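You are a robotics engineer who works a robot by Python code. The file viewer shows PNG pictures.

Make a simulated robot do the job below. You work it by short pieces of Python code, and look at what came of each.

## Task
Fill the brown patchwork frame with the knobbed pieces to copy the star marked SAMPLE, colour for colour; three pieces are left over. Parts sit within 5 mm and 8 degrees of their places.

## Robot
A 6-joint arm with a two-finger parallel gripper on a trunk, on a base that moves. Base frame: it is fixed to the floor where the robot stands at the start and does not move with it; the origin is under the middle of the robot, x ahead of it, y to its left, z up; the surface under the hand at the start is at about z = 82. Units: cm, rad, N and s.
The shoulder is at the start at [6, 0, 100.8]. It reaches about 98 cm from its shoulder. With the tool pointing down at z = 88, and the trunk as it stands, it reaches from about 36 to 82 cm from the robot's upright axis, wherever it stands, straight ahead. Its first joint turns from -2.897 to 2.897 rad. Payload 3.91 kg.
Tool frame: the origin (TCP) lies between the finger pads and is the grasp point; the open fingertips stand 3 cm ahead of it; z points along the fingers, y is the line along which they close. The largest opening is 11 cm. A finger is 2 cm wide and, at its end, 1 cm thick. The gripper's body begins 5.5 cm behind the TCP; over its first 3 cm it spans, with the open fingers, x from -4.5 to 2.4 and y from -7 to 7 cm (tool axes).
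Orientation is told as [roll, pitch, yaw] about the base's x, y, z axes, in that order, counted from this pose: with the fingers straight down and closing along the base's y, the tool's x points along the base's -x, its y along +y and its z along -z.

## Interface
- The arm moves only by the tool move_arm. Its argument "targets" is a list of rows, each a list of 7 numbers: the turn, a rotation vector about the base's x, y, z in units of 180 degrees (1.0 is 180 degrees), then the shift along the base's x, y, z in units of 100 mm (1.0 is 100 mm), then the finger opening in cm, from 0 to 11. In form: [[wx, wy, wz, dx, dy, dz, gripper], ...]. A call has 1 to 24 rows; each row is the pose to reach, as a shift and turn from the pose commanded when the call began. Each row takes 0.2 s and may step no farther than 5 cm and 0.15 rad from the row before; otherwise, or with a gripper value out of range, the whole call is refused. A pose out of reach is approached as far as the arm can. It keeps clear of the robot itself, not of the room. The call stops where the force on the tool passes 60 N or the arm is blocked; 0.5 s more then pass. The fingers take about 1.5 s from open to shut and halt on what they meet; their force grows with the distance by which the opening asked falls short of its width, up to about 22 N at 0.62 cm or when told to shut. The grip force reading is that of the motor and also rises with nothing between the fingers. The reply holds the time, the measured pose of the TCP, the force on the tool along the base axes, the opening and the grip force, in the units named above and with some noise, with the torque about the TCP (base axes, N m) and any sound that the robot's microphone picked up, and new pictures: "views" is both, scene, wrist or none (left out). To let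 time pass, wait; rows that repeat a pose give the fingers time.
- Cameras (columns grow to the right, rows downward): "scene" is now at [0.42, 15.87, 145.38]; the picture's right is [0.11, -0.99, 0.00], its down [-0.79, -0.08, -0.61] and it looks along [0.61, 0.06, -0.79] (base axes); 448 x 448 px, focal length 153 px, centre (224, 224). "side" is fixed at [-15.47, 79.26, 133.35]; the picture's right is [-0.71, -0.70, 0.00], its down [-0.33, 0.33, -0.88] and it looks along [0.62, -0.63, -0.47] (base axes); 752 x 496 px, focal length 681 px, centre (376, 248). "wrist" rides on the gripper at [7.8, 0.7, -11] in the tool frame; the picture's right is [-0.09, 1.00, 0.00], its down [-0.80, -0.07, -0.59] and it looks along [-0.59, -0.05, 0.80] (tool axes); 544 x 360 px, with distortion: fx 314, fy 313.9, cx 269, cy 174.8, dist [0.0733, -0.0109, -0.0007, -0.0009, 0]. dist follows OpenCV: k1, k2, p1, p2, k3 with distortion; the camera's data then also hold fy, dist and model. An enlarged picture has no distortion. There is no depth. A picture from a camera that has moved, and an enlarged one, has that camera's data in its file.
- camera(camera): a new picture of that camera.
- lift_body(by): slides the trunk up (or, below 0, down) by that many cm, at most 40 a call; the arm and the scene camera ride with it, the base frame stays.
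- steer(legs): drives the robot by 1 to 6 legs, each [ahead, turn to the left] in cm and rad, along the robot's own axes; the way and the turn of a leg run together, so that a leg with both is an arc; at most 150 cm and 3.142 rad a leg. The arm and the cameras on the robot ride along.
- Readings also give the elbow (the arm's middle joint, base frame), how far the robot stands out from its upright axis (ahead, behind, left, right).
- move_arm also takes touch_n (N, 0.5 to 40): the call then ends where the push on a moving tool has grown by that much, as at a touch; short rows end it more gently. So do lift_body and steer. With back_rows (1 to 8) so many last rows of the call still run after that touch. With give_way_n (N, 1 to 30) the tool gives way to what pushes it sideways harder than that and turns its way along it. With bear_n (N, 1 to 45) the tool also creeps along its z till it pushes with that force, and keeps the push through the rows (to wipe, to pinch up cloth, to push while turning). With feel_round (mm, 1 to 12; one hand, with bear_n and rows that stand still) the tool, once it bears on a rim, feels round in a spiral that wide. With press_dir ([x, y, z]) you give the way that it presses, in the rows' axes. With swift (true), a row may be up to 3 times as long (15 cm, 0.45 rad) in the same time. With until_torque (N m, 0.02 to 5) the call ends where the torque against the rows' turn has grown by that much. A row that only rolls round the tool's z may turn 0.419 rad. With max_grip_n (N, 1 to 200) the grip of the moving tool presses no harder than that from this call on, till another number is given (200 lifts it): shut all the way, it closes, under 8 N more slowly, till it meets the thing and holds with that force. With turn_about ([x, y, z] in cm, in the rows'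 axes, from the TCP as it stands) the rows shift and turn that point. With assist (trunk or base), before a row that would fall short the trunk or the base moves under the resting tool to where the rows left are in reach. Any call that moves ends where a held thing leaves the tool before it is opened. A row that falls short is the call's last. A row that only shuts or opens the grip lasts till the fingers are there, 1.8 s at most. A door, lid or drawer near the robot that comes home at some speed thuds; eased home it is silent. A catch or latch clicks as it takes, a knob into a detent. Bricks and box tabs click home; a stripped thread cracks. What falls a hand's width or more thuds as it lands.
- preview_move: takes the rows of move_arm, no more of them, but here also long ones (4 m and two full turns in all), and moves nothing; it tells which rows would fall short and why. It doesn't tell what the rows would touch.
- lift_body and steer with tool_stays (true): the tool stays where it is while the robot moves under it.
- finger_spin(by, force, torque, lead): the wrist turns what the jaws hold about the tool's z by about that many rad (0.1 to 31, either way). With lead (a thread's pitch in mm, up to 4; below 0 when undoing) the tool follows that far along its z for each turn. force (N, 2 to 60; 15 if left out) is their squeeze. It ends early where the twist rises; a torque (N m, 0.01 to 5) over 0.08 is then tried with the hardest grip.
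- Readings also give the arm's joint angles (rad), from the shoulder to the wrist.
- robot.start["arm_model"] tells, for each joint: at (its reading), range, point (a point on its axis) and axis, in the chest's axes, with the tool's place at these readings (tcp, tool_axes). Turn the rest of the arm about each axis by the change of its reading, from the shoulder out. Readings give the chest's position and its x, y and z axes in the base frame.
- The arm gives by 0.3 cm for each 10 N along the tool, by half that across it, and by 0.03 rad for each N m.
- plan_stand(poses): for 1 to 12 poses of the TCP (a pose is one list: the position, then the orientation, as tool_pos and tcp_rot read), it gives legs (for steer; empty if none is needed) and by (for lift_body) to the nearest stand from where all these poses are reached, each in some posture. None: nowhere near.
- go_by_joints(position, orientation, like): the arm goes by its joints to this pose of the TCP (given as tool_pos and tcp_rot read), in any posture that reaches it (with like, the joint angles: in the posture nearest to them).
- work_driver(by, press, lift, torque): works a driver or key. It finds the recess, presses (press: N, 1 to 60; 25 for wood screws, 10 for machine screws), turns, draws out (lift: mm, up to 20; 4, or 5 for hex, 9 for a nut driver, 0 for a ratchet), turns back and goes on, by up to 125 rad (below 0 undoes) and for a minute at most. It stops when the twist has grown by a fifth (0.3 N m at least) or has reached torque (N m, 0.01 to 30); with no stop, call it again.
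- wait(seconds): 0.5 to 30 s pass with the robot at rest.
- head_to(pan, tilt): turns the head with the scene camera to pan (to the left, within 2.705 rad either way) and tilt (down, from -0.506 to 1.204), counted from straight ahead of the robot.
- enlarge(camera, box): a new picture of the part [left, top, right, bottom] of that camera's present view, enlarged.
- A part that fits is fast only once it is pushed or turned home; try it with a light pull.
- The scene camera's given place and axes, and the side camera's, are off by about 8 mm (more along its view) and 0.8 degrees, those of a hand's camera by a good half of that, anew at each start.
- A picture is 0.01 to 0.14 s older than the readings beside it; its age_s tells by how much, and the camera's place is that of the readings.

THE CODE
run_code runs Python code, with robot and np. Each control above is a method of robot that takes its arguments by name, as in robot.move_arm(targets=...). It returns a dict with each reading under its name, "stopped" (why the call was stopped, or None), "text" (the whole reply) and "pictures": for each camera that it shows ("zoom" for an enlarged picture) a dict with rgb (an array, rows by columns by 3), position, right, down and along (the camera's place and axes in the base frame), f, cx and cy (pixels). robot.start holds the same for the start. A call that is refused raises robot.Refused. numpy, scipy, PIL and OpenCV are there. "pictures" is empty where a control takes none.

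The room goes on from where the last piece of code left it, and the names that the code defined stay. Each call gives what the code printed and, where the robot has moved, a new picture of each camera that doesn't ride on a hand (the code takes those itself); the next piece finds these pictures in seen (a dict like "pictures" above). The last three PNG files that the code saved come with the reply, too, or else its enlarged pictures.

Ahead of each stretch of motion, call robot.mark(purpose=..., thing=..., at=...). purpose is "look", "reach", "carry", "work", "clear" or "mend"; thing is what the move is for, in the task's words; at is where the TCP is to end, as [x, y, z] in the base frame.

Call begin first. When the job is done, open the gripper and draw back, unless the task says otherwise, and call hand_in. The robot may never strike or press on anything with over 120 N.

Request:
begin()

```text
The code runs in /workdir/runs/start0.
time: 0.0
tool_pos: [40.75, 13.66, 114.1]
tcp_rot: [0.0, 0.001, 0.0]
force: [0.9, -0.4, -0.3]
moment: [-0.02, 0.0, -0.01]
finger_gap: 11.01
gripper_force: 0.0
joint angles: [-0.375, -0.079, 0.0, 1.922, 0.0, 1.297, 0.375]
elbow: [6.56, 0.11, 141.16]
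trunk travel left (down, up): [-43.3, 17.7]
robot x, y, heading: [-0.3, 0.15, -0.001]
stands out: [45.7, 26.0, 26.3, 26.3]
chest position: [-0.07, 0.03, 100.92]
chest axes: [[1.0, 0.0, 0.0], [0.0, 1.0, 0.0], [0.0, 0.0, 1.0]]
head pan, tilt: [0.106, 0.916]
at 0 s; pictures: scene, side
```

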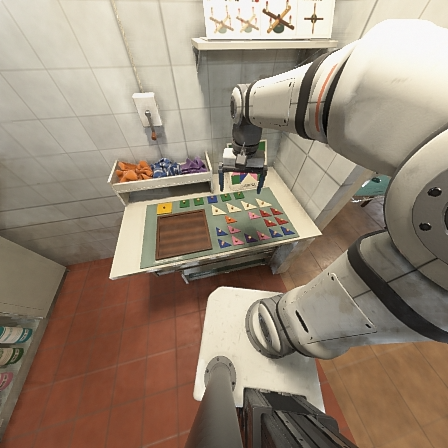

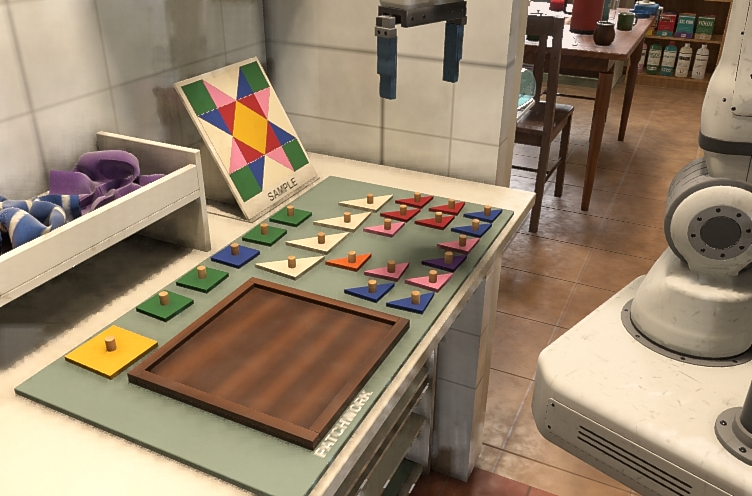

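```python
from PIL import Image
import cv2
print(robot.start.keys())
print(robot.start['arm_model'])
def save(p,n): Image.fromarray(p['rgb']).save(n)
r=robot.enlarge(camera='side',box=[160,45,340,225]); z1=r['pictures']['zoom']; save(z1,'a.png'); print({k:v for k,v in z1.items() if k!='rgb'}, z1['rgb'].shape)
r=robot.enlarge(camera='scene',box=[140,150,310,280]); z2=r['pictures']['zoom']; save(z2,'b.png'); print({k:v for k,v in z2.items() if k!='rgb'}, z2['rgb'].shape)
r=robot.camera(camera='wrist'); w0=r['pictures']['wrist']; save(w0,'c.png'); print({k:v for k,v in w0.items() if k!='rgb'})
```

```text
dict_keys(['stopped', 'text', 'time', 'tool_pos', 'tcp_rot', 'force', 'moment', 'finger_gap', 'gripper_force', 'joint angles', 'elbow', 'trunk travel left (down, up)', 'robot x, y, heading', 'stands out', 'chest position', 'chest axes', 'head pan, tilt', 'pictures', 'arm_model'])
{'at': [-0.37542, -0.07802, 0.0, 1.92213, 0.0, 1.29748, 0.37542], 'range': [[-2.86234, 2.86234], [-1.46608, 2.05949], [0.0, 0.0], [0.03491, 2.56563], [-2.86234, 2.86234], [-2.00713, 2.00713], [-3.00197, 3.00197]], 'point': [[6.0, 0.0, -15.98], [6.0, 0.0, 0.02], [5.12, -0.35, 11.98], [6.6, 0.23, 40.19], [18.15, 4.79, 40.63], [40.69, 13.67, 33.84], [40.69, 13.67, 26.84]], 'axis': [[0.0, 0.0, -1.0], [-0.3667, 0.9304, 0.0], [0.0, 0.0, 0.0], [-0.3667, 0.9304, 0.0], [0.8958, 0.3531, -0.2699], [-0.3667, 0.9303, 0.0], [0.0001, 0.0, -1.0]], 'slides': [False, False, False, False, False, False, False], 'tcp': [40.69, 13.67, 13.34], 'tool_axes': [[-1.0, 0.0, -0.0001], [0.0, 1.0, 0.0], [0.0001, 0.0, -1.0]]}
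{'position': array([-15.47,  79.26, 133.35]), 'right': array([-0.7127, -0.7015,  0.    ]), 'down': array([-0.3278,  0.333 , -0.8841]), 'along': array([ 0.6202, -0.6301, -0.4673]), 'f': 1877.6, 'cx': 723.2, 'cy': 559.4, 'age_s': 0.029} (496, 752, 3)
{'position': array([  0.42,  15.87, 145.38]), 'right': array([ 0.1066, -0.9943,  0.    ]), 'down': array([-0.7885, -0.0845, -0.6093]), 'along': array([ 0.6058,  0.0649, -0.793 ]), 'f': 403.9, 'cx': 221.4, 'cy': 247.7, 'age_s': 0.029} (448, 448, 3)
{'position': array([ 32.97,  14.4 , 125.28]), 'right': array([ 8.780e-02,  9.961e-01, -5.000e-04]), 'down': array([ 0.8009, -0.0704,  0.5947]), 'along': array([ 0.5924, -0.0526, -0.804 ]), 'f': 314.0, 'cx': 269.0, 'cy': 174.8, 'fy': 313.9, 'dist': array([ 0.0733, -0.0109, -0.0007, -0.0009,  0.    ]), 'model': 'radial', 'age_s': 0.037}
at 0 s; pictures: a.png, b.png, c.png
```

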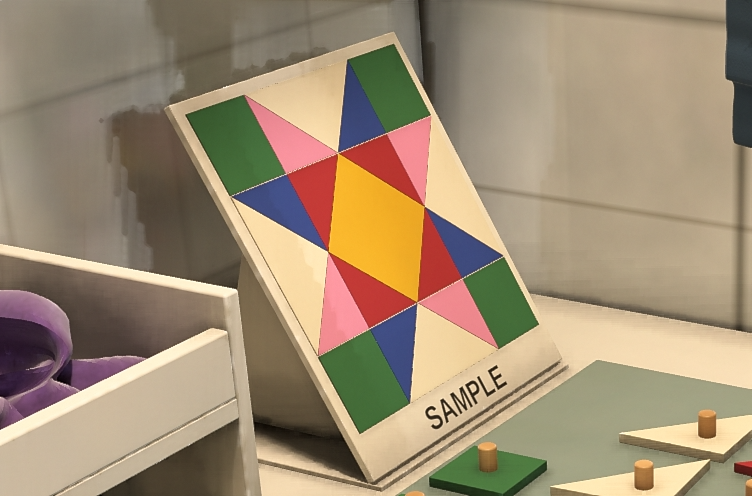

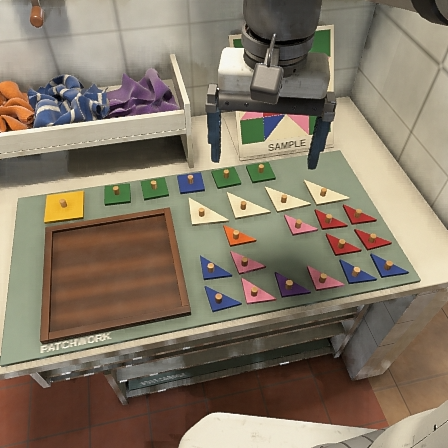

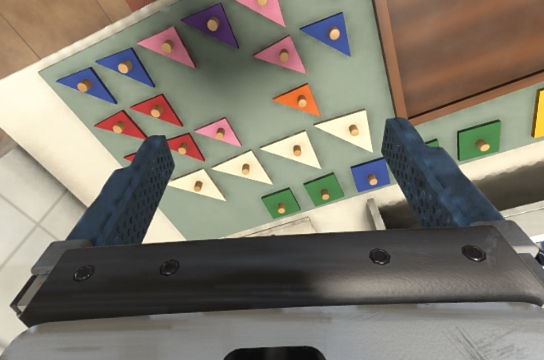

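```python
import pickle
def zoom(cam,box):
    return robot.enlarge(camera=cam,box=[int(b) for b in box])['pictures']['zoom']
def info(p): return {k:v for k,v in p.items() if k!='rgb'}
S={}
S['sc1']=zoom('scene',[145,190,220,265])
S['sc2']=zoom('scene',[205,180,280,255])
S['sc3']=zoom('scene',[230,180,305,255])
for k in ['sc1','sc2','sc3']:
    save(S[k],k+'.png'); print(info(S[k]),S[k]['rgb'].shape)
```

```text
{'position': array([  0.42,  15.87, 145.38]), 'right': array([ 0.1066, -0.9943,  0.    ]), 'down': array([-0.7885, -0.0845, -0.6093]), 'along': array([ 0.6058,  0.0649, -0.793 ]), 'f': 915.5, 'cx': 471.9, 'cy': 203.1, 'age_s': 0.029} (448, 448, 3)
{'position': array([  0.42,  15.87, 145.38]), 'right': array([ 0.1066, -0.9943,  0.    ]), 'down': array([-0.7885, -0.0845, -0.6093]), 'along': array([ 0.6058,  0.0649, -0.793 ]), 'f': 915.5, 'cx': 113.5, 'cy': 262.8, 'age_s': 0.029} (448, 448, 3)
{'position': array([  0.42,  15.87, 145.38]), 'right': array([ 0.1066, -0.9943,  0.    ]), 'down': array([-0.7885, -0.0845, -0.6093]), 'along': array([ 0.6058,  0.0649, -0.793 ]), 'f': 915.5, 'cx': -35.8, 'cy': 262.8, 'age_s': 0.029} (448, 448, 3)
at 0 s; pictures: sc1.png, sc2.png, sc3.png
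```

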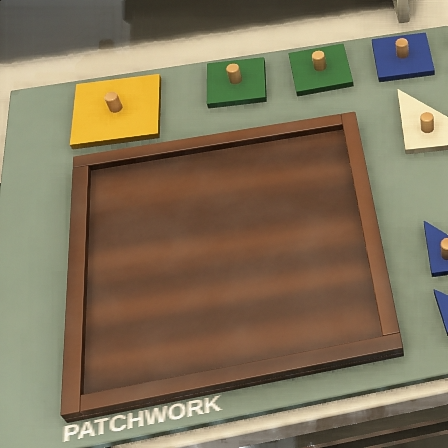

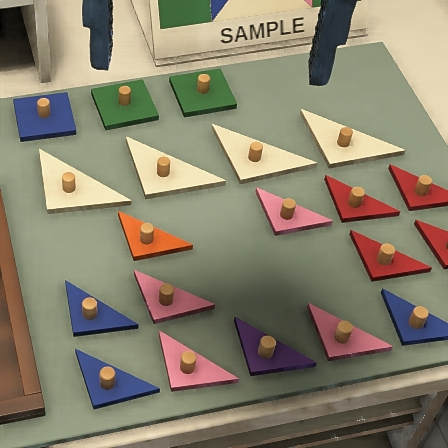

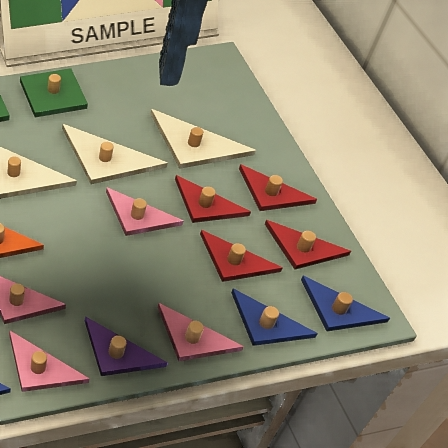

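```python
S['sd1']=zoom('side',[110,260,420,464])
S['sd2']=zoom('side',[310,185,520,323])
S['sd3']=zoom('side',[50,190,350,388])
for k in ['sd1','sd2','sd3']:
    save(S[k],k+'.png'); print(info(S[k]),S[k]['rgb'].shape)
```

```text
{'position': array([-15.47,  79.26, 133.35]), 'right': array([-0.7127, -0.7015,  0.    ]), 'down': array([-0.3278,  0.333 , -0.8841]), 'along': array([ 0.6202, -0.6301, -0.4673]), 'f': 1652.9, 'cx': 645.3, 'cy': -28.5, 'age_s': 0.029} (496, 752, 3)
{'position': array([-15.47,  79.26, 133.35]), 'right': array([-0.7127, -0.7015,  0.    ]), 'down': array([-0.3278,  0.333 , -0.8841]), 'along': array([ 0.6202, -0.6301, -0.4673]), 'f': 2440.0, 'cx': 236.3, 'cy': 226.5, 'age_s': 0.029} (496, 752, 3)
{'position': array([-15.47,  79.26, 133.35]), 'right': array([-0.7127, -0.7015,  0.    ]), 'down': array([-0.3278,  0.333 , -0.8841]), 'along': array([ 0.6202, -0.6301, -0.4673]), 'f': 1706.9, 'cx': 816.9, 'cy': 145.3, 'age_s': 0.029} (496, 752, 3)
at 0 s; pictures: sd1.png, sd2.png, sd3.png
```

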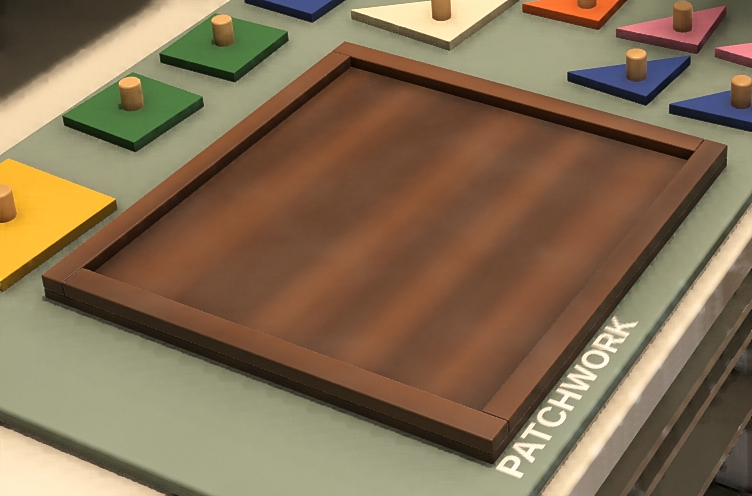

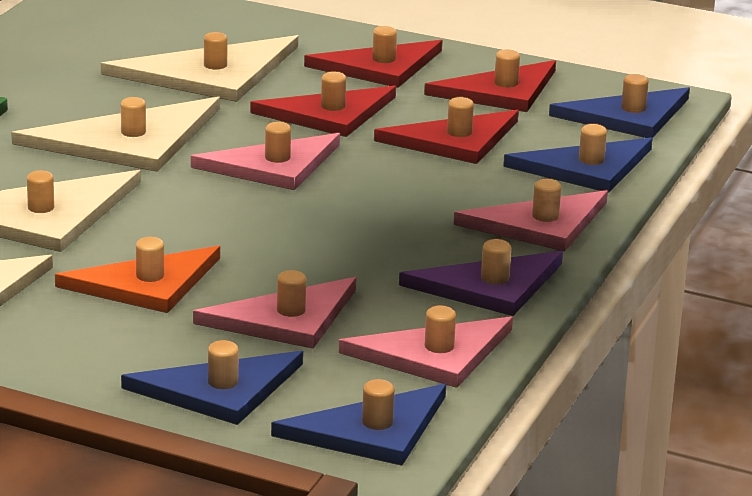

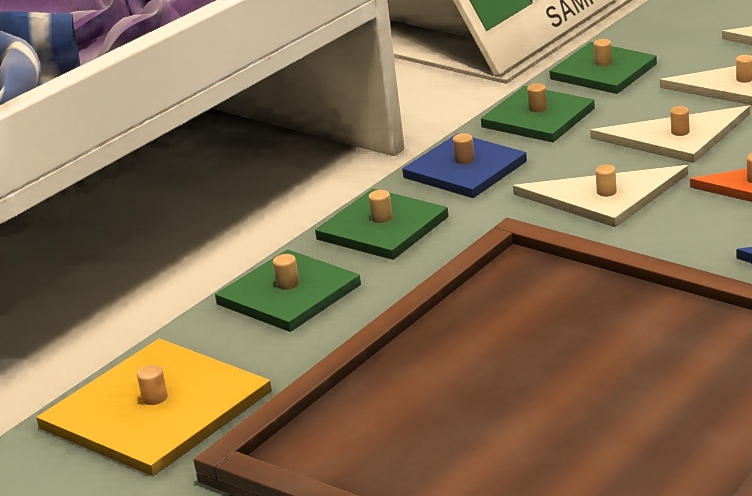

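```python
S['w1']=zoom('wrist',[30,0,280,165])
S['w2']=zoom('wrist',[160,70,410,235])
S['w3']=zoom('wrist',[294,0,544,200])
for k in ['w1','w2','w3']:
    save(S[k],k+'.png'); print(info(S[k]),S[k]['rgb'].shape)
```

```text
{'position': array([ 32.97,  14.4 , 125.28]), 'right': array([ 8.780e-02,  9.961e-01, -5.000e-04]), 'down': array([ 0.8009, -0.0704,  0.5947]), 'along': array([ 0.5924, -0.0526, -0.804 ]), 'f': 695.8, 'cx': 514.7, 'cy': 378.9, 'age_s': 0.037} (358, 544, 3)
{'position': array([ 32.97,  14.4 , 125.28]), 'right': array([ 8.780e-02,  9.961e-01, -5.000e-04]), 'down': array([ 0.8009, -0.0704,  0.5947]), 'along': array([ 0.5924, -0.0526, -0.804 ]), 'f': 686.1, 'cx': 237.8, 'cy': 227.0, 'age_s': 0.037} (358, 544, 3)
{'position': array([ 32.97,  14.4 , 125.28]), 'right': array([ 8.780e-02,  9.961e-01, -5.000e-04]), 'down': array([ 0.8009, -0.0704,  0.5947]), 'along': array([ 0.5924, -0.0526, -0.804 ]), 'f': 573.5, 'cx': 36.4, 'cy': 312.3, 'age_s': 0.037} (358, 544, 3)
at 0 s; pictures: w1.png, w2.png, w3.png
```

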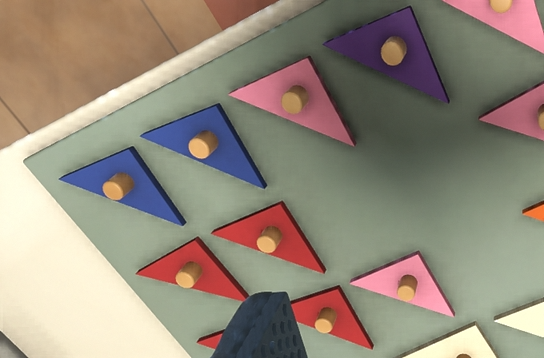

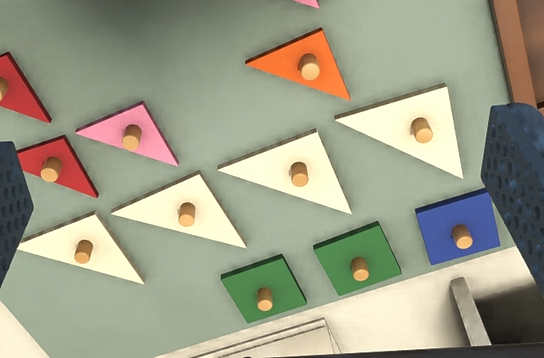

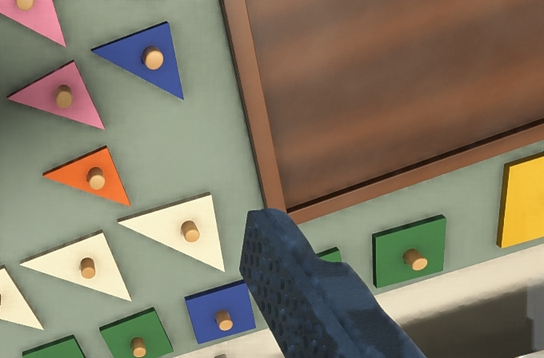

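```python
def Rm(p): return np.array([p['right'],p['down'],p['along']],float)
def ortho_R(R):
    u,s,vt=np.linalg.svd(R); return u@vt
def proj(p,X):
    X=np.asarray(X,float); c=(X-p['position'])@Rm(p).T
    x=c[...,0]/c[...,2]; y=c[...,1]/c[...,2]
    if 'dist' in p and p['dist'] is not None:
        k1,k2,p1,p2,k3=p['dist']; r2=x*x+y*y; d=1+k1*r2+k2*r2**2+k3*r2**3
        x,y=x*d+2*p1*x*y+p2*(r2+2*x*x), y*d+p1*(r2+2*y*y)+2*p2*x*y
    return np.stack([p['f']*x+p['cx'],p.get('fy',p['f'])*y+p['cy']],-1)
def ray(p,uv):
    uv=np.asarray(uv,float)
    x=(uv[...,0]-p['cx'])/p['f']; y=(uv[...,1]-p['cy'])/p.get('fy',p['f'])
    if 'dist' in p and p['dist'] is not None:
        k1,k2,p1,p2,k3=p['dist']; x0,y0=x.copy(),y.copy()
        for _ in range(20):
            r2=x*x+y*y; d=1+k1*r2+k2*r2**2+k3*r2**3
            x,y=(x0-2*p1*x*y-p2*(r2+2*x*x))/d,(y0-p1*(r2+2*y*y)-2*p2*x*y)/d
    return np.stack([x,y,np.ones_like(x)],-1)@Rm(p)
def onz(p,uv,z):
    d=ray(p,uv); t=(z-p['position'][2])/d[...,2]
    return p['position']+d*t[...,None]
def mosaic(cam,box,scale,base):
    # pinhole mosaic of the box at the given scale
    H,W=base['rgb'].shape[:2]
    tw,th=int(W/scale),int(H/scale)
    f=base['f']*scale; cx=(base['cx']-box[0])*scale; cy=(base['cy']-box[1])*scale
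    OW,OH=int((box[2]-box[0])*scale),int((box[3]-box[1])*scale)
    acc=np.zeros((OH,OW,3),np.float32); wt=np.zeros((OH,OW),np.float32)
    nx=max(1,int(np.ceil((box[2]-box[0]-tw)/(tw*0.85)))+1); ny=max(1,int(np.ceil((box[3]-box[1]-th)/(th*0.85)))+1)
    tiles=[]
    for y in np.linspace(box[1],box[3]-th,ny):
        for x in np.linspace(box[0],box[2]-tw,nx):
            t=zoom(cam,[x,y,int(x)+tw,int(y)+th]); tiles.append(t)
            s=f/t['f']; M=np.array([[s,0,cx-s*t['cx']+0.5*s-0.5],[0,s,cy-s*t['cy']+0.5*s-0.5]])
            h,w=t['rgb'].shape[:2]
            m=np.minimum.outer(np.minimum(np.arange(h),np.arange(h)[::-1]),np.minimum(np.arange(w),np.arange(w)[::-1])).astype(np.float32).clip(0,30)
            mw=cv2.warpAffine(m,M,(OW,OH))
            acc+=cv2.warpAffine(t['rgb'].astype(np.float32),M,(OW,OH),flags=cv2.INTER_CUBIC)*mw[...,None]; wt+=mw
    out=dict(info(tiles[0])); out.update(f=f,cx=cx-0.5,cy=cy-0.5,rgb=(acc/np.maximum(wt,1e-6)[...,None]).clip(0,255).astype(np.uint8))
    out['position']=np.mean([t['position'] for t in tiles],0)
    R=ortho_R(np.mean([Rm(t) for t in tiles],0)); out['right'],out['down'],out['along']=R
    out['n']=len(tiles)
    return out
import time
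t0=time.time()
P0=robot.start['pictures']
Msc=mosaic('scene',[138,184,304,274],6,P0['scene']); print(time.time()-t0,Msc['n'])
Msd=mosaic('side',[10,170,520,470],4,P0['side']); print(time.time()-t0,Msd['n'])
Mw0=mosaic('wrist',[30,0,544,235],4,w0); print(time.time()-t0,Mw0['n'])
save(Msc,'a.png'); save(Msd,'b.png'); save(Mw0,'c.png')
print(robot.camera(camera='scene')['text'])
```

```text
2.6019339561462402 6
10.348095655441284 12
17.71013832092285 15
taken
at 0 s; pictures: a.png
```

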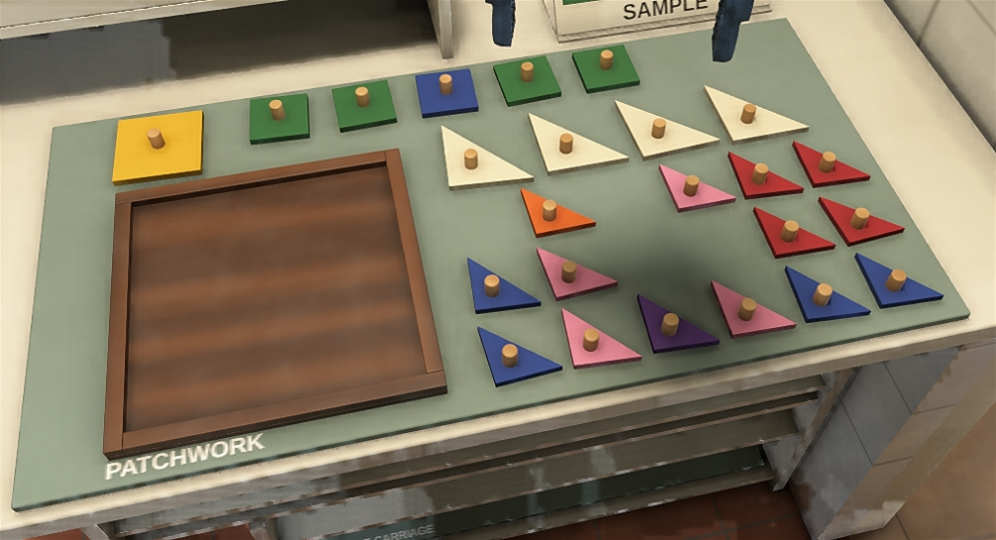

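```python
def ortho(p,z,xr,yr,ppc):
    # up = +x, left = +y
    xs=xr[1]-(np.arange(int((xr[1]-xr[0])*ppc)))/ppc; ys=yr[1]-(np.arange(int((yr[1]-yr[0])*ppc)))/ppc
    X,Y=np.meshgrid(xs,ys,indexing='ij')
    uv=proj(p,np.stack([X,Y,np.full_like(X,z)],-1)).astype(np.float32)
    return cv2.remap(p['rgb'],uv[...,0],uv[...,1],cv2.INTER_LINEAR)
def grid(im,xr,yr,ppc,step=5):
    im=im.copy()
    for x in np.arange(np.ceil(xr[0]/step)*step,xr[1],step):
        r=int((xr[1]-x)*ppc); cv2.line(im,(0,r),(15,r),(255,255,0),1); cv2.putText(im,'%g'%x,(16,r+4),0,0.4,(255,255,0),1)
        for y in np.arange(np.ceil(yr[0]/step)*step,yr[1],step):
            cv2.circle(im,(int((yr[1]-y)*ppc),r),1,(0,255,255),-1)
    for y in np.arange(np.ceil(yr[0]/step)*step,yr[1],step):
        c=int((yr[1]-y)*ppc); cv2.line(im,(c,0),(c,10),(255,255,0),1); cv2.putText(im,'%g'%y,(c-8,22),0,0.4,(255,255,0),1)
    return im
xr=(20,85); yr=(-20,65)
for n,p in (('a',Msc),('b',Msd),('c',Mw0)):
    Image.fromarray(grid(ortho(p,82.8,xr,yr,12),xr,yr,12)).save(n+'.png')
```

```text
at 0 s; pictures: a.png, b.png, c.png
```

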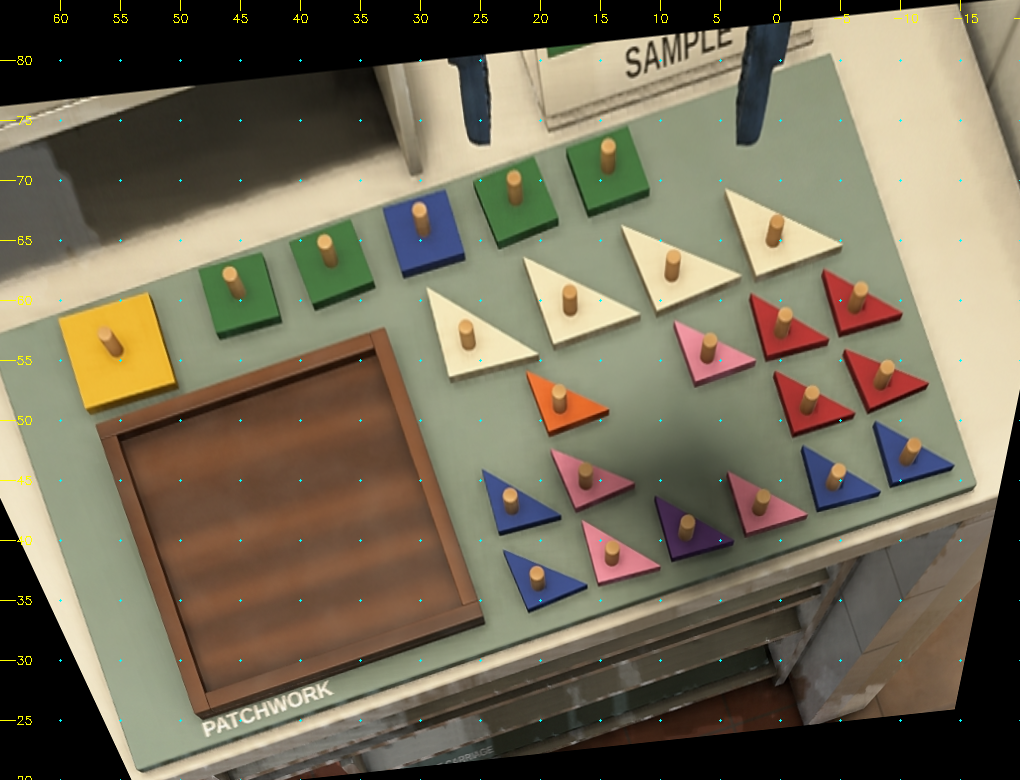

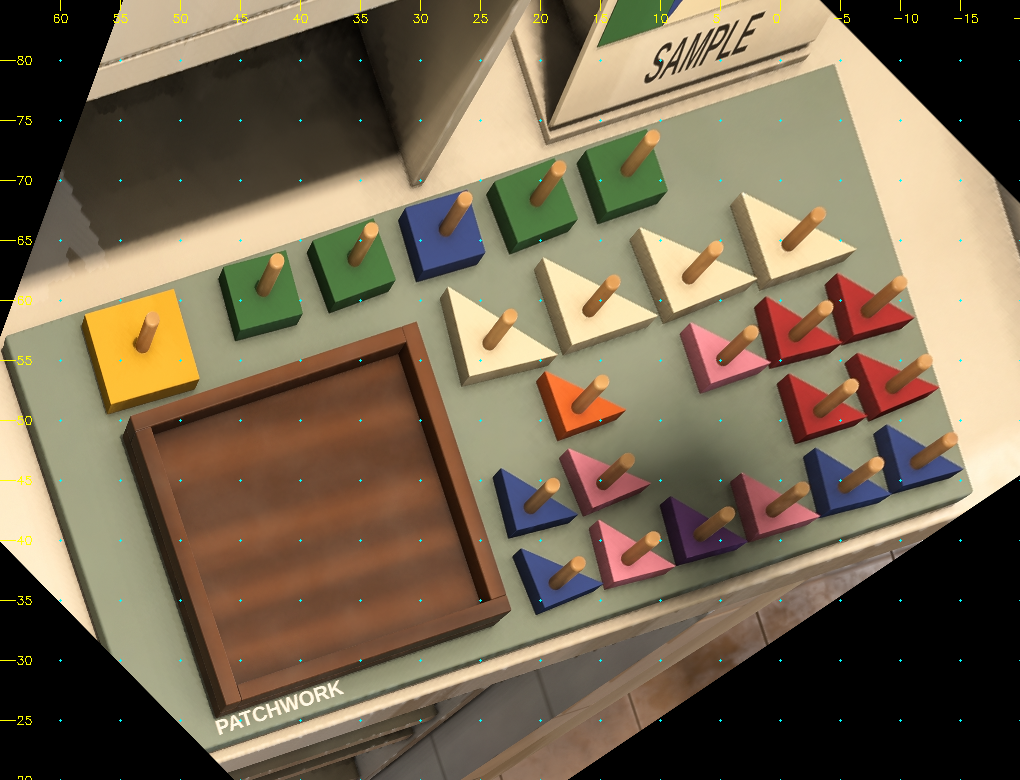

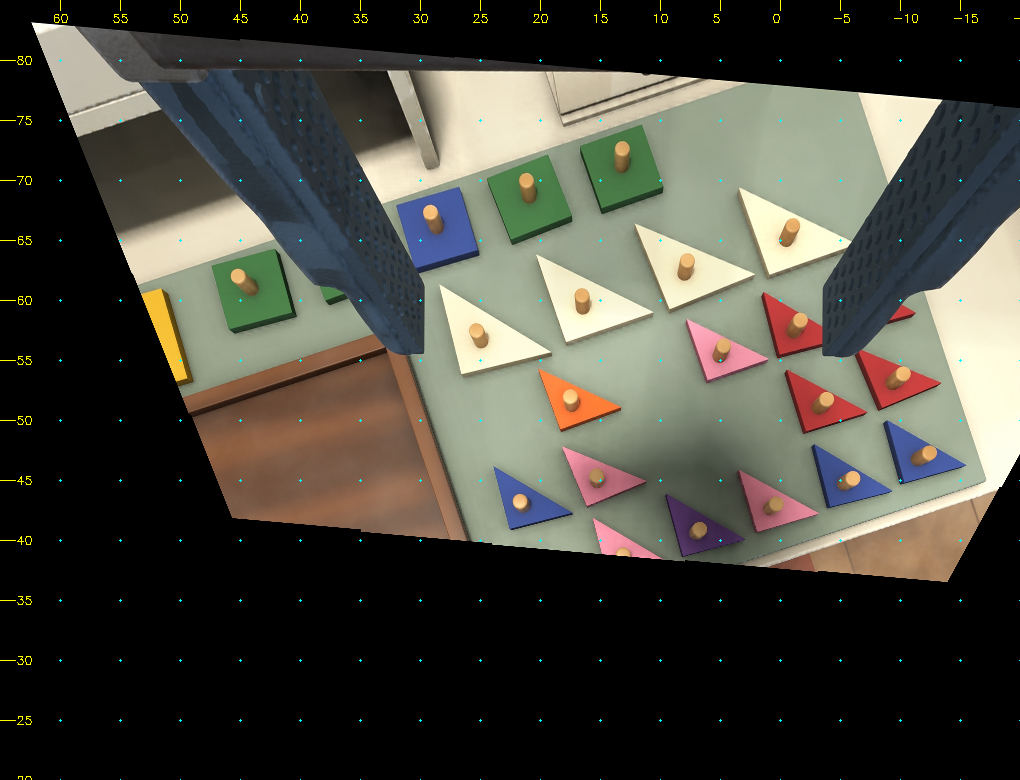

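```python
from scipy.optimize import least_squares
from scipy.spatial.transform import Rotation as Rot
from scipy.ndimage import map_coordinates, gaussian_filter1d
A=dict(Y=[(59,319),(149,293),(177,383),(88,408)],G1=[(199,269),(262,253),(280,317),(217,333)],G2=[(290,241),(351,220),(374,282),(313,303)],BS=[(383,208),(446,190),(464,254),(402,271)],G3=[(474,182),(535,157),(557,219),(498,243)],G4=[(567,149),(628,127),(649,189),(588,210)],
C1=[(427,288),(450,377),(538,353)],C2=[(524,258),(554,344),(640,313)],C3=[(622,226),(657,311),(741,274)],C4=[(725,189),(756,274),(842,242)],O=[(527,372),(549,432),(608,409)],P1=[(674,321),(695,381),(755,359)],R1=[(750,294),(767,356),(828,339)],R2=[(822,270),(840,332),(902,313)],R3=[(774,372),(793,433),(854,413)],R4=[(843,350),(868,408),(928,383)],B1=[(482,469),(499,531),(560,514)],P2=[(551,449),(576,507),(634,482)],B2=[(503,550),(528,608),(586,584)],P3=[(582,520),(598,582),(660,565)],V=[(655,496),(672,557),(733,540)],P4=[(727,472),(746,533),(806,513)],B3=[(802,446),(817,507),(880,491)],B4=[(874,421),(892,482),(954,464)],FO=[(96,426),(384,328),(483,617),(197,713)],FI=[(118,436),(375,347),(462,604),(206,692)])
B=dict(Y=[(85,315),(174,289),(199,379),(110,404)],G1=[(223,267),(286,251),(302,314),(240,331)],G2=[(312,240),(373,219),(395,280),(334,302)],BS=[(405,208),(467,190),(485,253),(422,271)],G3=[(493,182),(554,158),(577,219),(515,243)],G4=[(584,151),(645,129),(667,191),(605,212)],C1=[(447,287),(469,376),(557,354)],C2=[(541,258),(570,344),(657,314)],C3=[(638,228),(671,312),(756,277)],C4=[(742,193),(770,279),(856,249)],O=[(543,372),(565,431),(625,410)],P1=[(689,323),(709,383),(770,363)],R1=[(765,297),(779,359),(841,343)],R2=[(838,274),(851,336),(913,316)],R3=[(787,374),(804,434),(866,416)],R4=[(857,353),(878,411),(937,387)],B1=[(500,469),(516,530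),(577,513)],P2=[(567,449),(591,507),(650,483)],B2=[(520,548),(544,607),(602,583)],P3=[(597,519),(613,580),(675,565)],V=[(669,497),(684,558),(746,541)],P4=[(741,473),(758,534),(820,516)],B3=[(814,448),(828,509),(890,494)],B4=[(886,425),(902,486),(963,468)],FO=[(130,418),(416,322),(511,609),(226,706)],FI=[(151,427),(406,341),(491,598),(236,684)])
C=dict(BS=[(396,205),(459,187),(478,251),(415,269)],G3=[(487,179),(548,155),(571,216),(511,240)],G4=[(580,147),(641,125),(662,187),(601,209)],C1=[(440,285),(461,373),(551,352)],C2=[(537,255),(566,342),(653,311)],C3=[(635,224),(670,308),(754,273)],C4=[(739,188),(770,274),(856,243)],O=[(539,369),(561,429),(621,408)],P1=[(687,319),(707,380),(768,358)],R3=[(787,370),(805,432),(867,412)],B1=[(494,466),(510,528),(572,512)],P2=[(563,447),(587,506),(646,481)],V=[(667,494),(683,556),(745,539)],P4=[(739,470),(757,532),(819,513)],B3=[(814,445),(829,507),(892,491)],B4=[(886,421),(904,483),(966,465)])
names=[k for k in A if k[0]!='F']
def kind(n): return 'Y' if n=='Y' else 'S' if (n[0]=='G' or n=='BS') else 'C' if n[0]=='C' else n if n[0]=='F' else 'T'
def rot2(t): c,s=np.cos(t),np.sin(t); return np.array([[c,-s],[s,c]])
def local(k,s):
    # squares: far-left, far-right, near-right, near-left ; triangles (origin at centroid): far tip, right angle, right tip
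    if k in 'TC': return np.array([[2/3,1/3],[-1/3,1/3],[-1/3,-2/3]])*s
    return np.array([[1,1],[1,-1],[-1,-1],[-1,1]])*s/2
def poly(k,s,pose,z):
    q=local(k,s)@rot2(pose[2]).T+np.asarray(pose[:2]); return np.c_[q,np.full(len(q),z)]
def corr(p,c):
    # c: shift (cm) and turn (rad) in the camera's own axes
    q=dict(p); R=ortho_R(Rm(p)); q['position']=p['position']+np.asarray(c[:3])@R
    R2=Rot.from_rotvec(c[3:6]).as_matrix().T@R; q['right'],q['down'],q['along']=R2; return q
def o2w(px): px=np.array(px,float); return np.c_[85-px[:,1]/12,65-px[:,0]/12,np.full(len(px),82.8)]
views0=[Msc,Msd,Mw0]
obs=[(i,n,proj(views0[i],o2w(D[n]))) for i,D in enumerate((A,B,C)) for n in D]
G=dict(zt=82.8,zf=83.3,T=5.26,C=7.58,S=5.4,Y=7.72,FI=22.6,FO=25.4)
gk=list(G)
x0=np.r_[np.zeros(18),[G[k] for k in gk],np.concatenate([np.r_[o2w(A[n]).mean(0)[:2],0.32] for n in names+['FI']])]
def unp(x):
    g=dict(zip(gk,x[18:18+len(gk)])); ps=dict(zip(names+['F'],x[18+len(gk):].reshape(-1,3))); return x[:18].reshape(3,6),g,ps
sig=np.array([[.5,.5,.8,.009,.009,.009]]*2+[[.28,.28,.4,.005,.005,.005]])
def res(x):
    c,g,ps=unp(x); cv=[corr(v,ci) for v,ci in zip(views0,c)]; r=[(c/sig).ravel()]
    for i,n,uv in obs:
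        k=kind(n); P=poly(k,g[k],ps['F' if n[0]=='F' else n],g['zf' if n[0]=='F' else 'zt'])
        r.append((proj(cv[i],P)-uv).ravel()/[1,1.6,1.8][i])
    return np.concatenate(r)
s=least_squares(res,x0,loss='soft_l1'); cc,G,PS=unp(s.x)
np.set_printoptions(precision=3,suppress=True,linewidth=150)
print(np.std(s.fun),cc,G); 
for n in PS: print(n,PS[n])
```

```text
0.522177598783487 [[ 0.688 -0.128  0.424 -0.001  0.003  0.002]
 [-0.417 -0.174 -0.364  0.001  0.003 -0.006]
 [ 0.029 -0.165 -0.085  0.001  0.002 -0.002]] {'zt': np.float64(83.38500005549508), 'zf': np.float64(84.11716516004219), 'T': np.float64(5.248834271333155), 'C': np.float64(7.5118055799942605), 'S': np.float64(5.372466805060731), 'Y': np.float64(7.644027078973622), 'FI': np.float64(21.997435399550906), 'FO': np.float64(24.657176903197932)}
Y [55.495 53.606  0.281]
G1 [60.177 43.613  0.262]
G2 [62.759 36.06   0.346]
BS [65.253 28.506  0.282]
G3 [67.792 20.968  0.369]
G4 [70.32  13.425  0.336]
C1 [56.342 24.618  0.246]
C2 [59.18  16.353  0.335]
C3 [62.004  8.065  0.396]
C4 [64.751 -0.303  0.344]
O [51.018 17.288  0.348]
P1 [55.101  5.216  0.333]
R1 [57.057 -0.844  0.255]
R2 [59.096 -6.86   0.288]
R3 [50.833 -2.91   0.3  ]
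R4 [52.9   -8.882  0.396]
B1 [42.771 21.209  0.261]
P2 [44.793 15.205  0.398]
B2 [36.516 19.149  0.394]
P3 [38.578 13.055  0.252]
V [40.552  7.019  0.266]
P4 [42.581  0.988  0.295]
B3 [44.588 -5.02   0.246]
B4 [ 46.628 -11.082   0.283]
F [41.046 39.298  0.327]
at 0 s; pictures: none, as the robot has not moved
```

```python
G.update(th=0.6,zfl=83.3,kr=0.6,kh=1.7,koT=0.0,koC=0.0)
def knobxy(n,g,pose):
    k=kind(n); o=g.get('ko'+k,0.0); return np.asarray(pose[:2])+rot2(pose[2])@np.array([-o,o])
def edgelets(n,g,pose,campos,zt=None):
    """fixed-length list of 3D points, tangents, visibility, tags"""
    k=kind(n); X=[];T=[];V=[];tag=[]
    if n=='F':
        ts=np.linspace(.05,.95,24)[:,None]
        for kk,sgn,zb in (('FO',1,g['zt']-g['th']),('FI',-1,g['zfl'])):
            P=poly(kk,g[kk],pose,g['zf']); c=P.mean(0)
            for i in range(4):
                a,b=P[i],P[(i+1)%4]; t=(b-a)/np.linalg.norm(b-a); no=((a+b)/2-c)*sgn; no/=np.linalg.norm(no)
                q=a+(b-a)*ts; d=campos-q; vis=(d@no)/d[:,2]
                X+=[q,np.c_[q[:,:2],np.full(len(q),zb)]]; T+=[np.tile(t,(2*len(q),1))]; V+=[(vis<-0.02)|(vis>.22),vis>.22]; tag+=[kk+'t']*len(q)+[kk+'b']*len(q)
    else:
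        zt=g['zt'] if zt is None else zt
        ts=np.linspace(.13,.87,10)[:,None]
        P=poly(k,g[k],pose,zt); c=P.mean(0)
        for i in range(len(P)):
            a,b=P[i],P[(i+1)%len(P)]; t=(b-a)/np.linalg.norm(b-a); no=np.array([t[1],-t[0],0]); no*=np.sign(no@(a-c))
            q=a+(b-a)*ts; d=campos-q; vis=(d@no)/d[:,2]
            X+=[q,q-[0,0,g['th']]]; T+=[np.tile(t,(2*len(q),1))]; V+=[(vis<0.0)|(vis>.3),vis>.3]; tag+=['top']*len(q)+['bot']*len(q)
        kc=np.r_[knobxy(n,g,pose),zt]; d=(kc-campos)*[1,1,0]; el=np.linalg.norm(d)/(campos[2]-zt); d/=np.linalg.norm(d); e=np.array([-d[1],d[0],0]); up=np.array([0,0,1.])
        for sg in (1,-1):
            X.append(kc+sg*g['kr']*e+np.array([.15,.35,.55,.75])[:,None]*g['kh']*up); T.append(np.tile(up,(4,1))); V.append(np.full(4,el>.15)); tag+=['ks']*4
        an=np.array([-.8,-.4,0,.4,.8])[:,None]
        X.append(kc+g['kh']*up+g['kr']*(np.cos(an)*d+np.sin(an)*e)*0.93); T.append(-np.sin(an)*d+np.cos(an)*e); V.append(np.ones(5,bool)); tag+=['kt']*5
        X.append(kc-g['kr']*(np.cos(an)*d+np.sin(an)*e)); T.append(-np.sin(an)*d+np.cos(an)*e); V.append(np.full(5,el>.1)); tag+=['kb']*5
    X=np.concatenate(X);T=np.concatenate(T);V=np.concatenate(V);tag=np.array(tag)
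    return X,T,V,tag
def hidden_by_knob(X,campos,kc,g,m=0.12):
    d=campos-X; h=np.zeros(len(X),bool)
    for z in np.linspace(0,g['kh'],12):
        q=X+d*((kc[2]+z-X[:,2])/d[:,2])[:,None]; h|=np.linalg.norm(q[:,:2]-kc[:2],axis=1)<g['kr']+m
    return h
def measure(p,X,T,V,rng,ming=2.5,sm=1.0):
    uv=proj(p,X); t=proj(p,X+T*0.05)-uv; t/=np.linalg.norm(t,axis=1)[:,None]+1e-12; nn=np.c_[-t[:,1],t[:,0]]
    H,W=p['rgb'].shape[:2]; mg=rng+5
    ok=V&(uv[:,0]>mg)&(uv[:,0]<W-mg)&(uv[:,1]>mg)&(uv[:,1]<H-mg)&(((X-p['position'])@p['along'])>1)
    ss=np.arange(-rng-3,rng+3.01,0.25); tt=np.arange(-2,2.1,1.0)
    pts=uv[:,None,None]+nn[:,None,None]*ss[None,:,None,None]+t[:,None,None]*tt[None,None,:,None]
    prof=np.stack([map_coordinates(p['rgb'][...,c],[pts[...,1],pts[...,0]],order=1,output=np.float32,mode='nearest').mean(2) for c in range(3)],-1)
    gr=np.linalg.norm(gaussian_filter1d(prof,sm*4,axis=1,order=1),axis=2)*4
    w=gr*np.exp(-0.5*(ss/(rng*0.8))**2)*(abs(ss)<=rng)
    w[:,1:-1]*=(gr[:,1:-1]>=gr[:,2:])&(gr[:,1:-1]>=gr[:,:-2])
    i=w.argmax(1).clip(1,len(ss)-2); a=np.arange(len(i)); g0,g1,g2=gr[a,i-1],gr[a,i],gr[a,i+1]
    off=ss[i]+0.25*(0.5*(g0-g2)/(g0-2*g1+g2-1e-9)).clip(-1,1)
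    ok&=(g1>ming)&(w.max(1)>0)
    if p.get('mask') is not None:
        ok&=~p['mask'][uv[:,1].clip(0,H-1).astype(int),uv[:,0].clip(0,W-1).astype(int)]
    return ok,uv+nn*off[:,None],nn
m=np.zeros(Mw0['rgb'].shape[:2],np.uint8)
for pl in ([(145,131),(170,131),(180,162),(145,245),(55,245),(110,175)],[(382,113),(412,113),(450,148),(512,225),(405,235),(376,152)]):
    uv=proj(Mw0,w0['position']+ray(w0,np.array(pl,float))*10); cv2.fillPoly(m,[uv.astype(np.int32)],1)
Mw0['mask']=m>0
gk=list(G); alln=names+['F']
def pack(c,g,ps): return np.r_[np.ravel(c),[g[k] for k in gk],np.concatenate([ps[n] for n in alln])]
from scipy.sparse import lil_matrix
for rng in (4,2.5,2):
    E=[]
    for i,v in enumerate(views0):
        cv=corr(v,cc[i])
        for n in alln:
            X,T,V,tag=edgelets(n,G,PS[n],cv['position'])
            for n2 in names:
                h=hidden_by_knob(X,cv['position'],np.r_[knobxy(n2,G,PS[n2]),G['zt']],G)
                if n2==n: h&=np.isin(tag,['top','bot'])
                V=V&~h
            ok,mm,nn=measure(cv,X,T,V,rng*[1,1.7,1.7][i])
            if ok.sum(): E.append((i,n,ok,mm[ok],nn[ok],tag[ok]))
    def res(x):
        c,g,ps=unp(x); cv=[corr(v,ci) for v,ci in zip(views0,c)]; r=[(c/sig).ravel()]
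        for i,n,ok,mm,nn,tg in E:
            X=edgelets(n,g,ps[n],cv[i]['position'])[0][ok]
            e=((proj(cv[i],X)-mm)*nn).sum(1)/[.5,.7,.7][i]; r.append(np.sign(e)*np.sqrt(np.log1p(e*e))*0.5)
        return np.concatenate(r)
    x0=pack(cc,G,PS)
    def jac(x):
        r0=res(x); J=np.zeros((len(r0),len(x))); ng=18+len(gk)
        own=np.r_[np.full(18,-1),np.concatenate([np.full(len(e[3]),alln.index(e[1])) for e in E])]
        for j in range(ng):
            y=x.copy(); y[j]+=1e-6; J[:,j]=(res(y)-r0)/1e-6
        for j in range(3):
            y=x.copy(); y[ng+j::3]+=1e-6; d=(res(y)-r0)/1e-6; a=np.where(own>=0)[0]; J[a,ng+3*own[a]+j]=d[a]
        return J
    s=least_squares(res,x0,jac=jac,x_scale='jac',max_nfev=30); cc,G,PS=unp(s.x)
    print(rng,len(s.fun),np.std(s.fun)); print(cc,{k:round(float(v),3) for k,v in G.items()})
for i in range(3):
    cv=corr(views0[i],cc[i]); out={}
    for ii,n,ok,mm,nn,tg in E:
        if ii==i:
            e=((proj(cv,edgelets(n,G,PS[n],cv['position'])[0][ok])-mm)*nn).sum(1)
            for a,b in zip(tg,e): out.setdefault(str(a),[]).append(b)
    print(i,{k:(len(v),round(float(np.median(np.abs(v))),2)) for k,v in out.items()})
for n in PS: print(n,PS[n])
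```

```text
4 4573 0.34157243107925717
[[ 0.506 -0.163  0.456 -0.001  0.007  0.002]
 [-0.528 -0.086 -0.24   0.003  0.004 -0.006]
 [ 0.008 -0.176 -0.203  0.    -0.001 -0.003]] {'zt': 83.547, 'zf': 84.216, 'T': 5.325, 'C': 7.627, 'S': 5.398, 'Y': 7.675, 'FI': 22.093, 'FO': 24.703, 'th': 0.647, 'zfl': 83.497, 'kr': 0.582, 'kh': 1.576, 'koT': 0.199, 'koC': 0.269}
2.5 4657 0.19318628286506917
[[ 0.517 -0.166  0.459 -0.001  0.007  0.002]
 [-0.522 -0.081 -0.242  0.003  0.004 -0.006]
 [ 0.012 -0.175 -0.204  0.    -0.    -0.003]] {'zt': 83.554, 'zf': 84.221, 'T': 5.326, 'C': 7.631, 'S': 5.395, 'Y': 7.675, 'FI': 22.091, 'FO': 24.703, 'th': 0.649, 'zfl': 83.502, 'kr': 0.587, 'kh': 1.581, 'koT': 0.205, 'koC': 0.296}
2 4643 0.18289138534960495
[[ 0.517 -0.164  0.46  -0.001  0.007  0.002]
 [-0.524 -0.082 -0.242  0.003  0.004 -0.006]
 [ 0.012 -0.175 -0.205  0.    -0.    -0.003]] {'zt': 83.556, 'zf': 84.223, 'T': 5.326, 'C': 7.631, 'S': 5.395, 'Y': 7.675, 'FI': 22.091, 'FO': 24.703, 'th': 0.648, 'zfl': 83.503, 'kr': 0.587, 'kh': 1.581, 'koT': 0.205, 'koC': 0.298}
0 {'top': (619, 0.07), 'bot': (349, 0.1), 'ks': (191, 0.14), 'kt': (120, 0.18), 'kb': (120, 0.19), 'FOt': (96, 0.13), 'FOb': (20, 0.07), 'FIt': (72, 0.32), 'FIb': (48, 0.07)}
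1 {'top': (729, 0.09), 'bot': (468, 0.12), 'ks': (192, 0.11), 'kt': (120, 0.16), 'kb': (120, 0.47), 'FOt': (96, 0.22), 'FOb': (48, 0.17), 'FIt': (88, 0.2), 'FIb': (48, 0.15)}
2 {'top': (450, 0.09), 'bot': (214, 0.14), 'ks': (152, 0.27), 'kt': (100, 0.18), 'kb': (95, 0.18), 'FOt': (16, 0.12), 'FIt': (35, 0.27), 'FIb': (19, 0.03)}
Y [55.392 53.538  0.285]
G1 [60.11  43.543  0.267]
G2 [62.654 35.974  0.357]
BS [65.195 28.407  0.289]
G3 [67.733 20.845  0.377]
G4 [70.271 13.281  0.339]
C1 [56.259 24.542  0.244]
C2 [59.067 16.256  0.332]
C3 [61.877  7.955  0.391]
C4 [64.66  -0.385  0.341]
O [50.972 17.214  0.352]
P1 [55.029  5.106  0.336]
R1 [57.051 -0.968  0.256]
R2 [59.085 -7.009  0.276]
R3 [50.813 -3.049  0.303]
R4 [52.857 -9.071  0.401]
B1 [42.687 21.145  0.255]
P2 [44.733 15.131  0.399]
B2 [36.459 19.082  0.392]
P3 [38.475 12.99   0.254]
V [40.509  6.946  0.267]
P4 [42.54   0.904  0.291]
B3 [44.564 -5.159  0.251]
B4 [ 46.6   -11.203   0.274]
F [41.046 39.222  0.324]
at 0 s; pictures: none, as the robot has not moved
```

```python
Fsd=zoom('side',[355,10,505,109]); Fsc=zoom('scene',[205,135,280,210]); Fw=zoom('wrist',[110,60,440,278])
tcp0=np.array([40.72,13.67,114.25])
def tips(tcp,gap):
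    return np.array([[ [x,sg*(gap/2+y),-3] for x,y in ((-1,0),(1,0),(1,1),(-1,1))] for sg in (1,-1)])+tcp
def draw(p,polys,col=(0,255,255),up=2,im=None):
    if im is None: im=cv2.resize(p['rgb'],None,fx=up,fy=up,interpolation=cv2.INTER_CUBIC)
    for P in polys:
        uv=(proj(p,P)+0.5)*up-0.5
        if np.abs(uv).max()<2e4: cv2.polylines(im,[(uv*16).astype(np.int32)],True,col,1,cv2.LINE_AA,4)
    return im
def half(p): q=dict(p); q['cx']-=.5; q['cy']-=.5; return q
for n,p,i,up in (('a',Fsd,1,1.5),('b',Fsc,0,2),('c',Fw,2,2)):
    Image.fromarray(draw(corr(half(p),cc[i]),tips(tcp0,11),up=up)).save(n+'.png')
def tri(obs):
    Aa=np.zeros((3,3)); b=np.zeros(3)
    for p,uv in obs:
        d=ray(p,np.array(uv,float)); d/=np.linalg.norm(d); M=np.eye(3)-np.outer(d,d); Aa+=M; b+=M@p['position']
    return np.linalg.solve(Aa,b)
print('shelf top corner',tri([(corr(P0['side'],cc[1]),(199,150)),(corr(z2,cc[0]),(187,93))]))
print('shelf foot',tri([(corr(P0['side'],cc[1]),(208,251)),(corr(z2,cc[0]),(191,167))]))
print('card top L',tri([(corr(P0['side'],cc[1]),(174,84)),(corr(z2,cc[0]),(229,36))]))
print('card foot L',tri([(corr(P0['side'],cc[1]),(250,220)),(corr(z2,cc[0]),(239,158))]))
```

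```text
shelf top corner [72.003 29.066 99.72 ]
shelf foot [71.642 29.392 82.077]
card top L [ 87.86   22.456 104.739]
card foot L [75.124 18.518 82.795]
at 0 s; pictures: a.png, b.png, c.png
```

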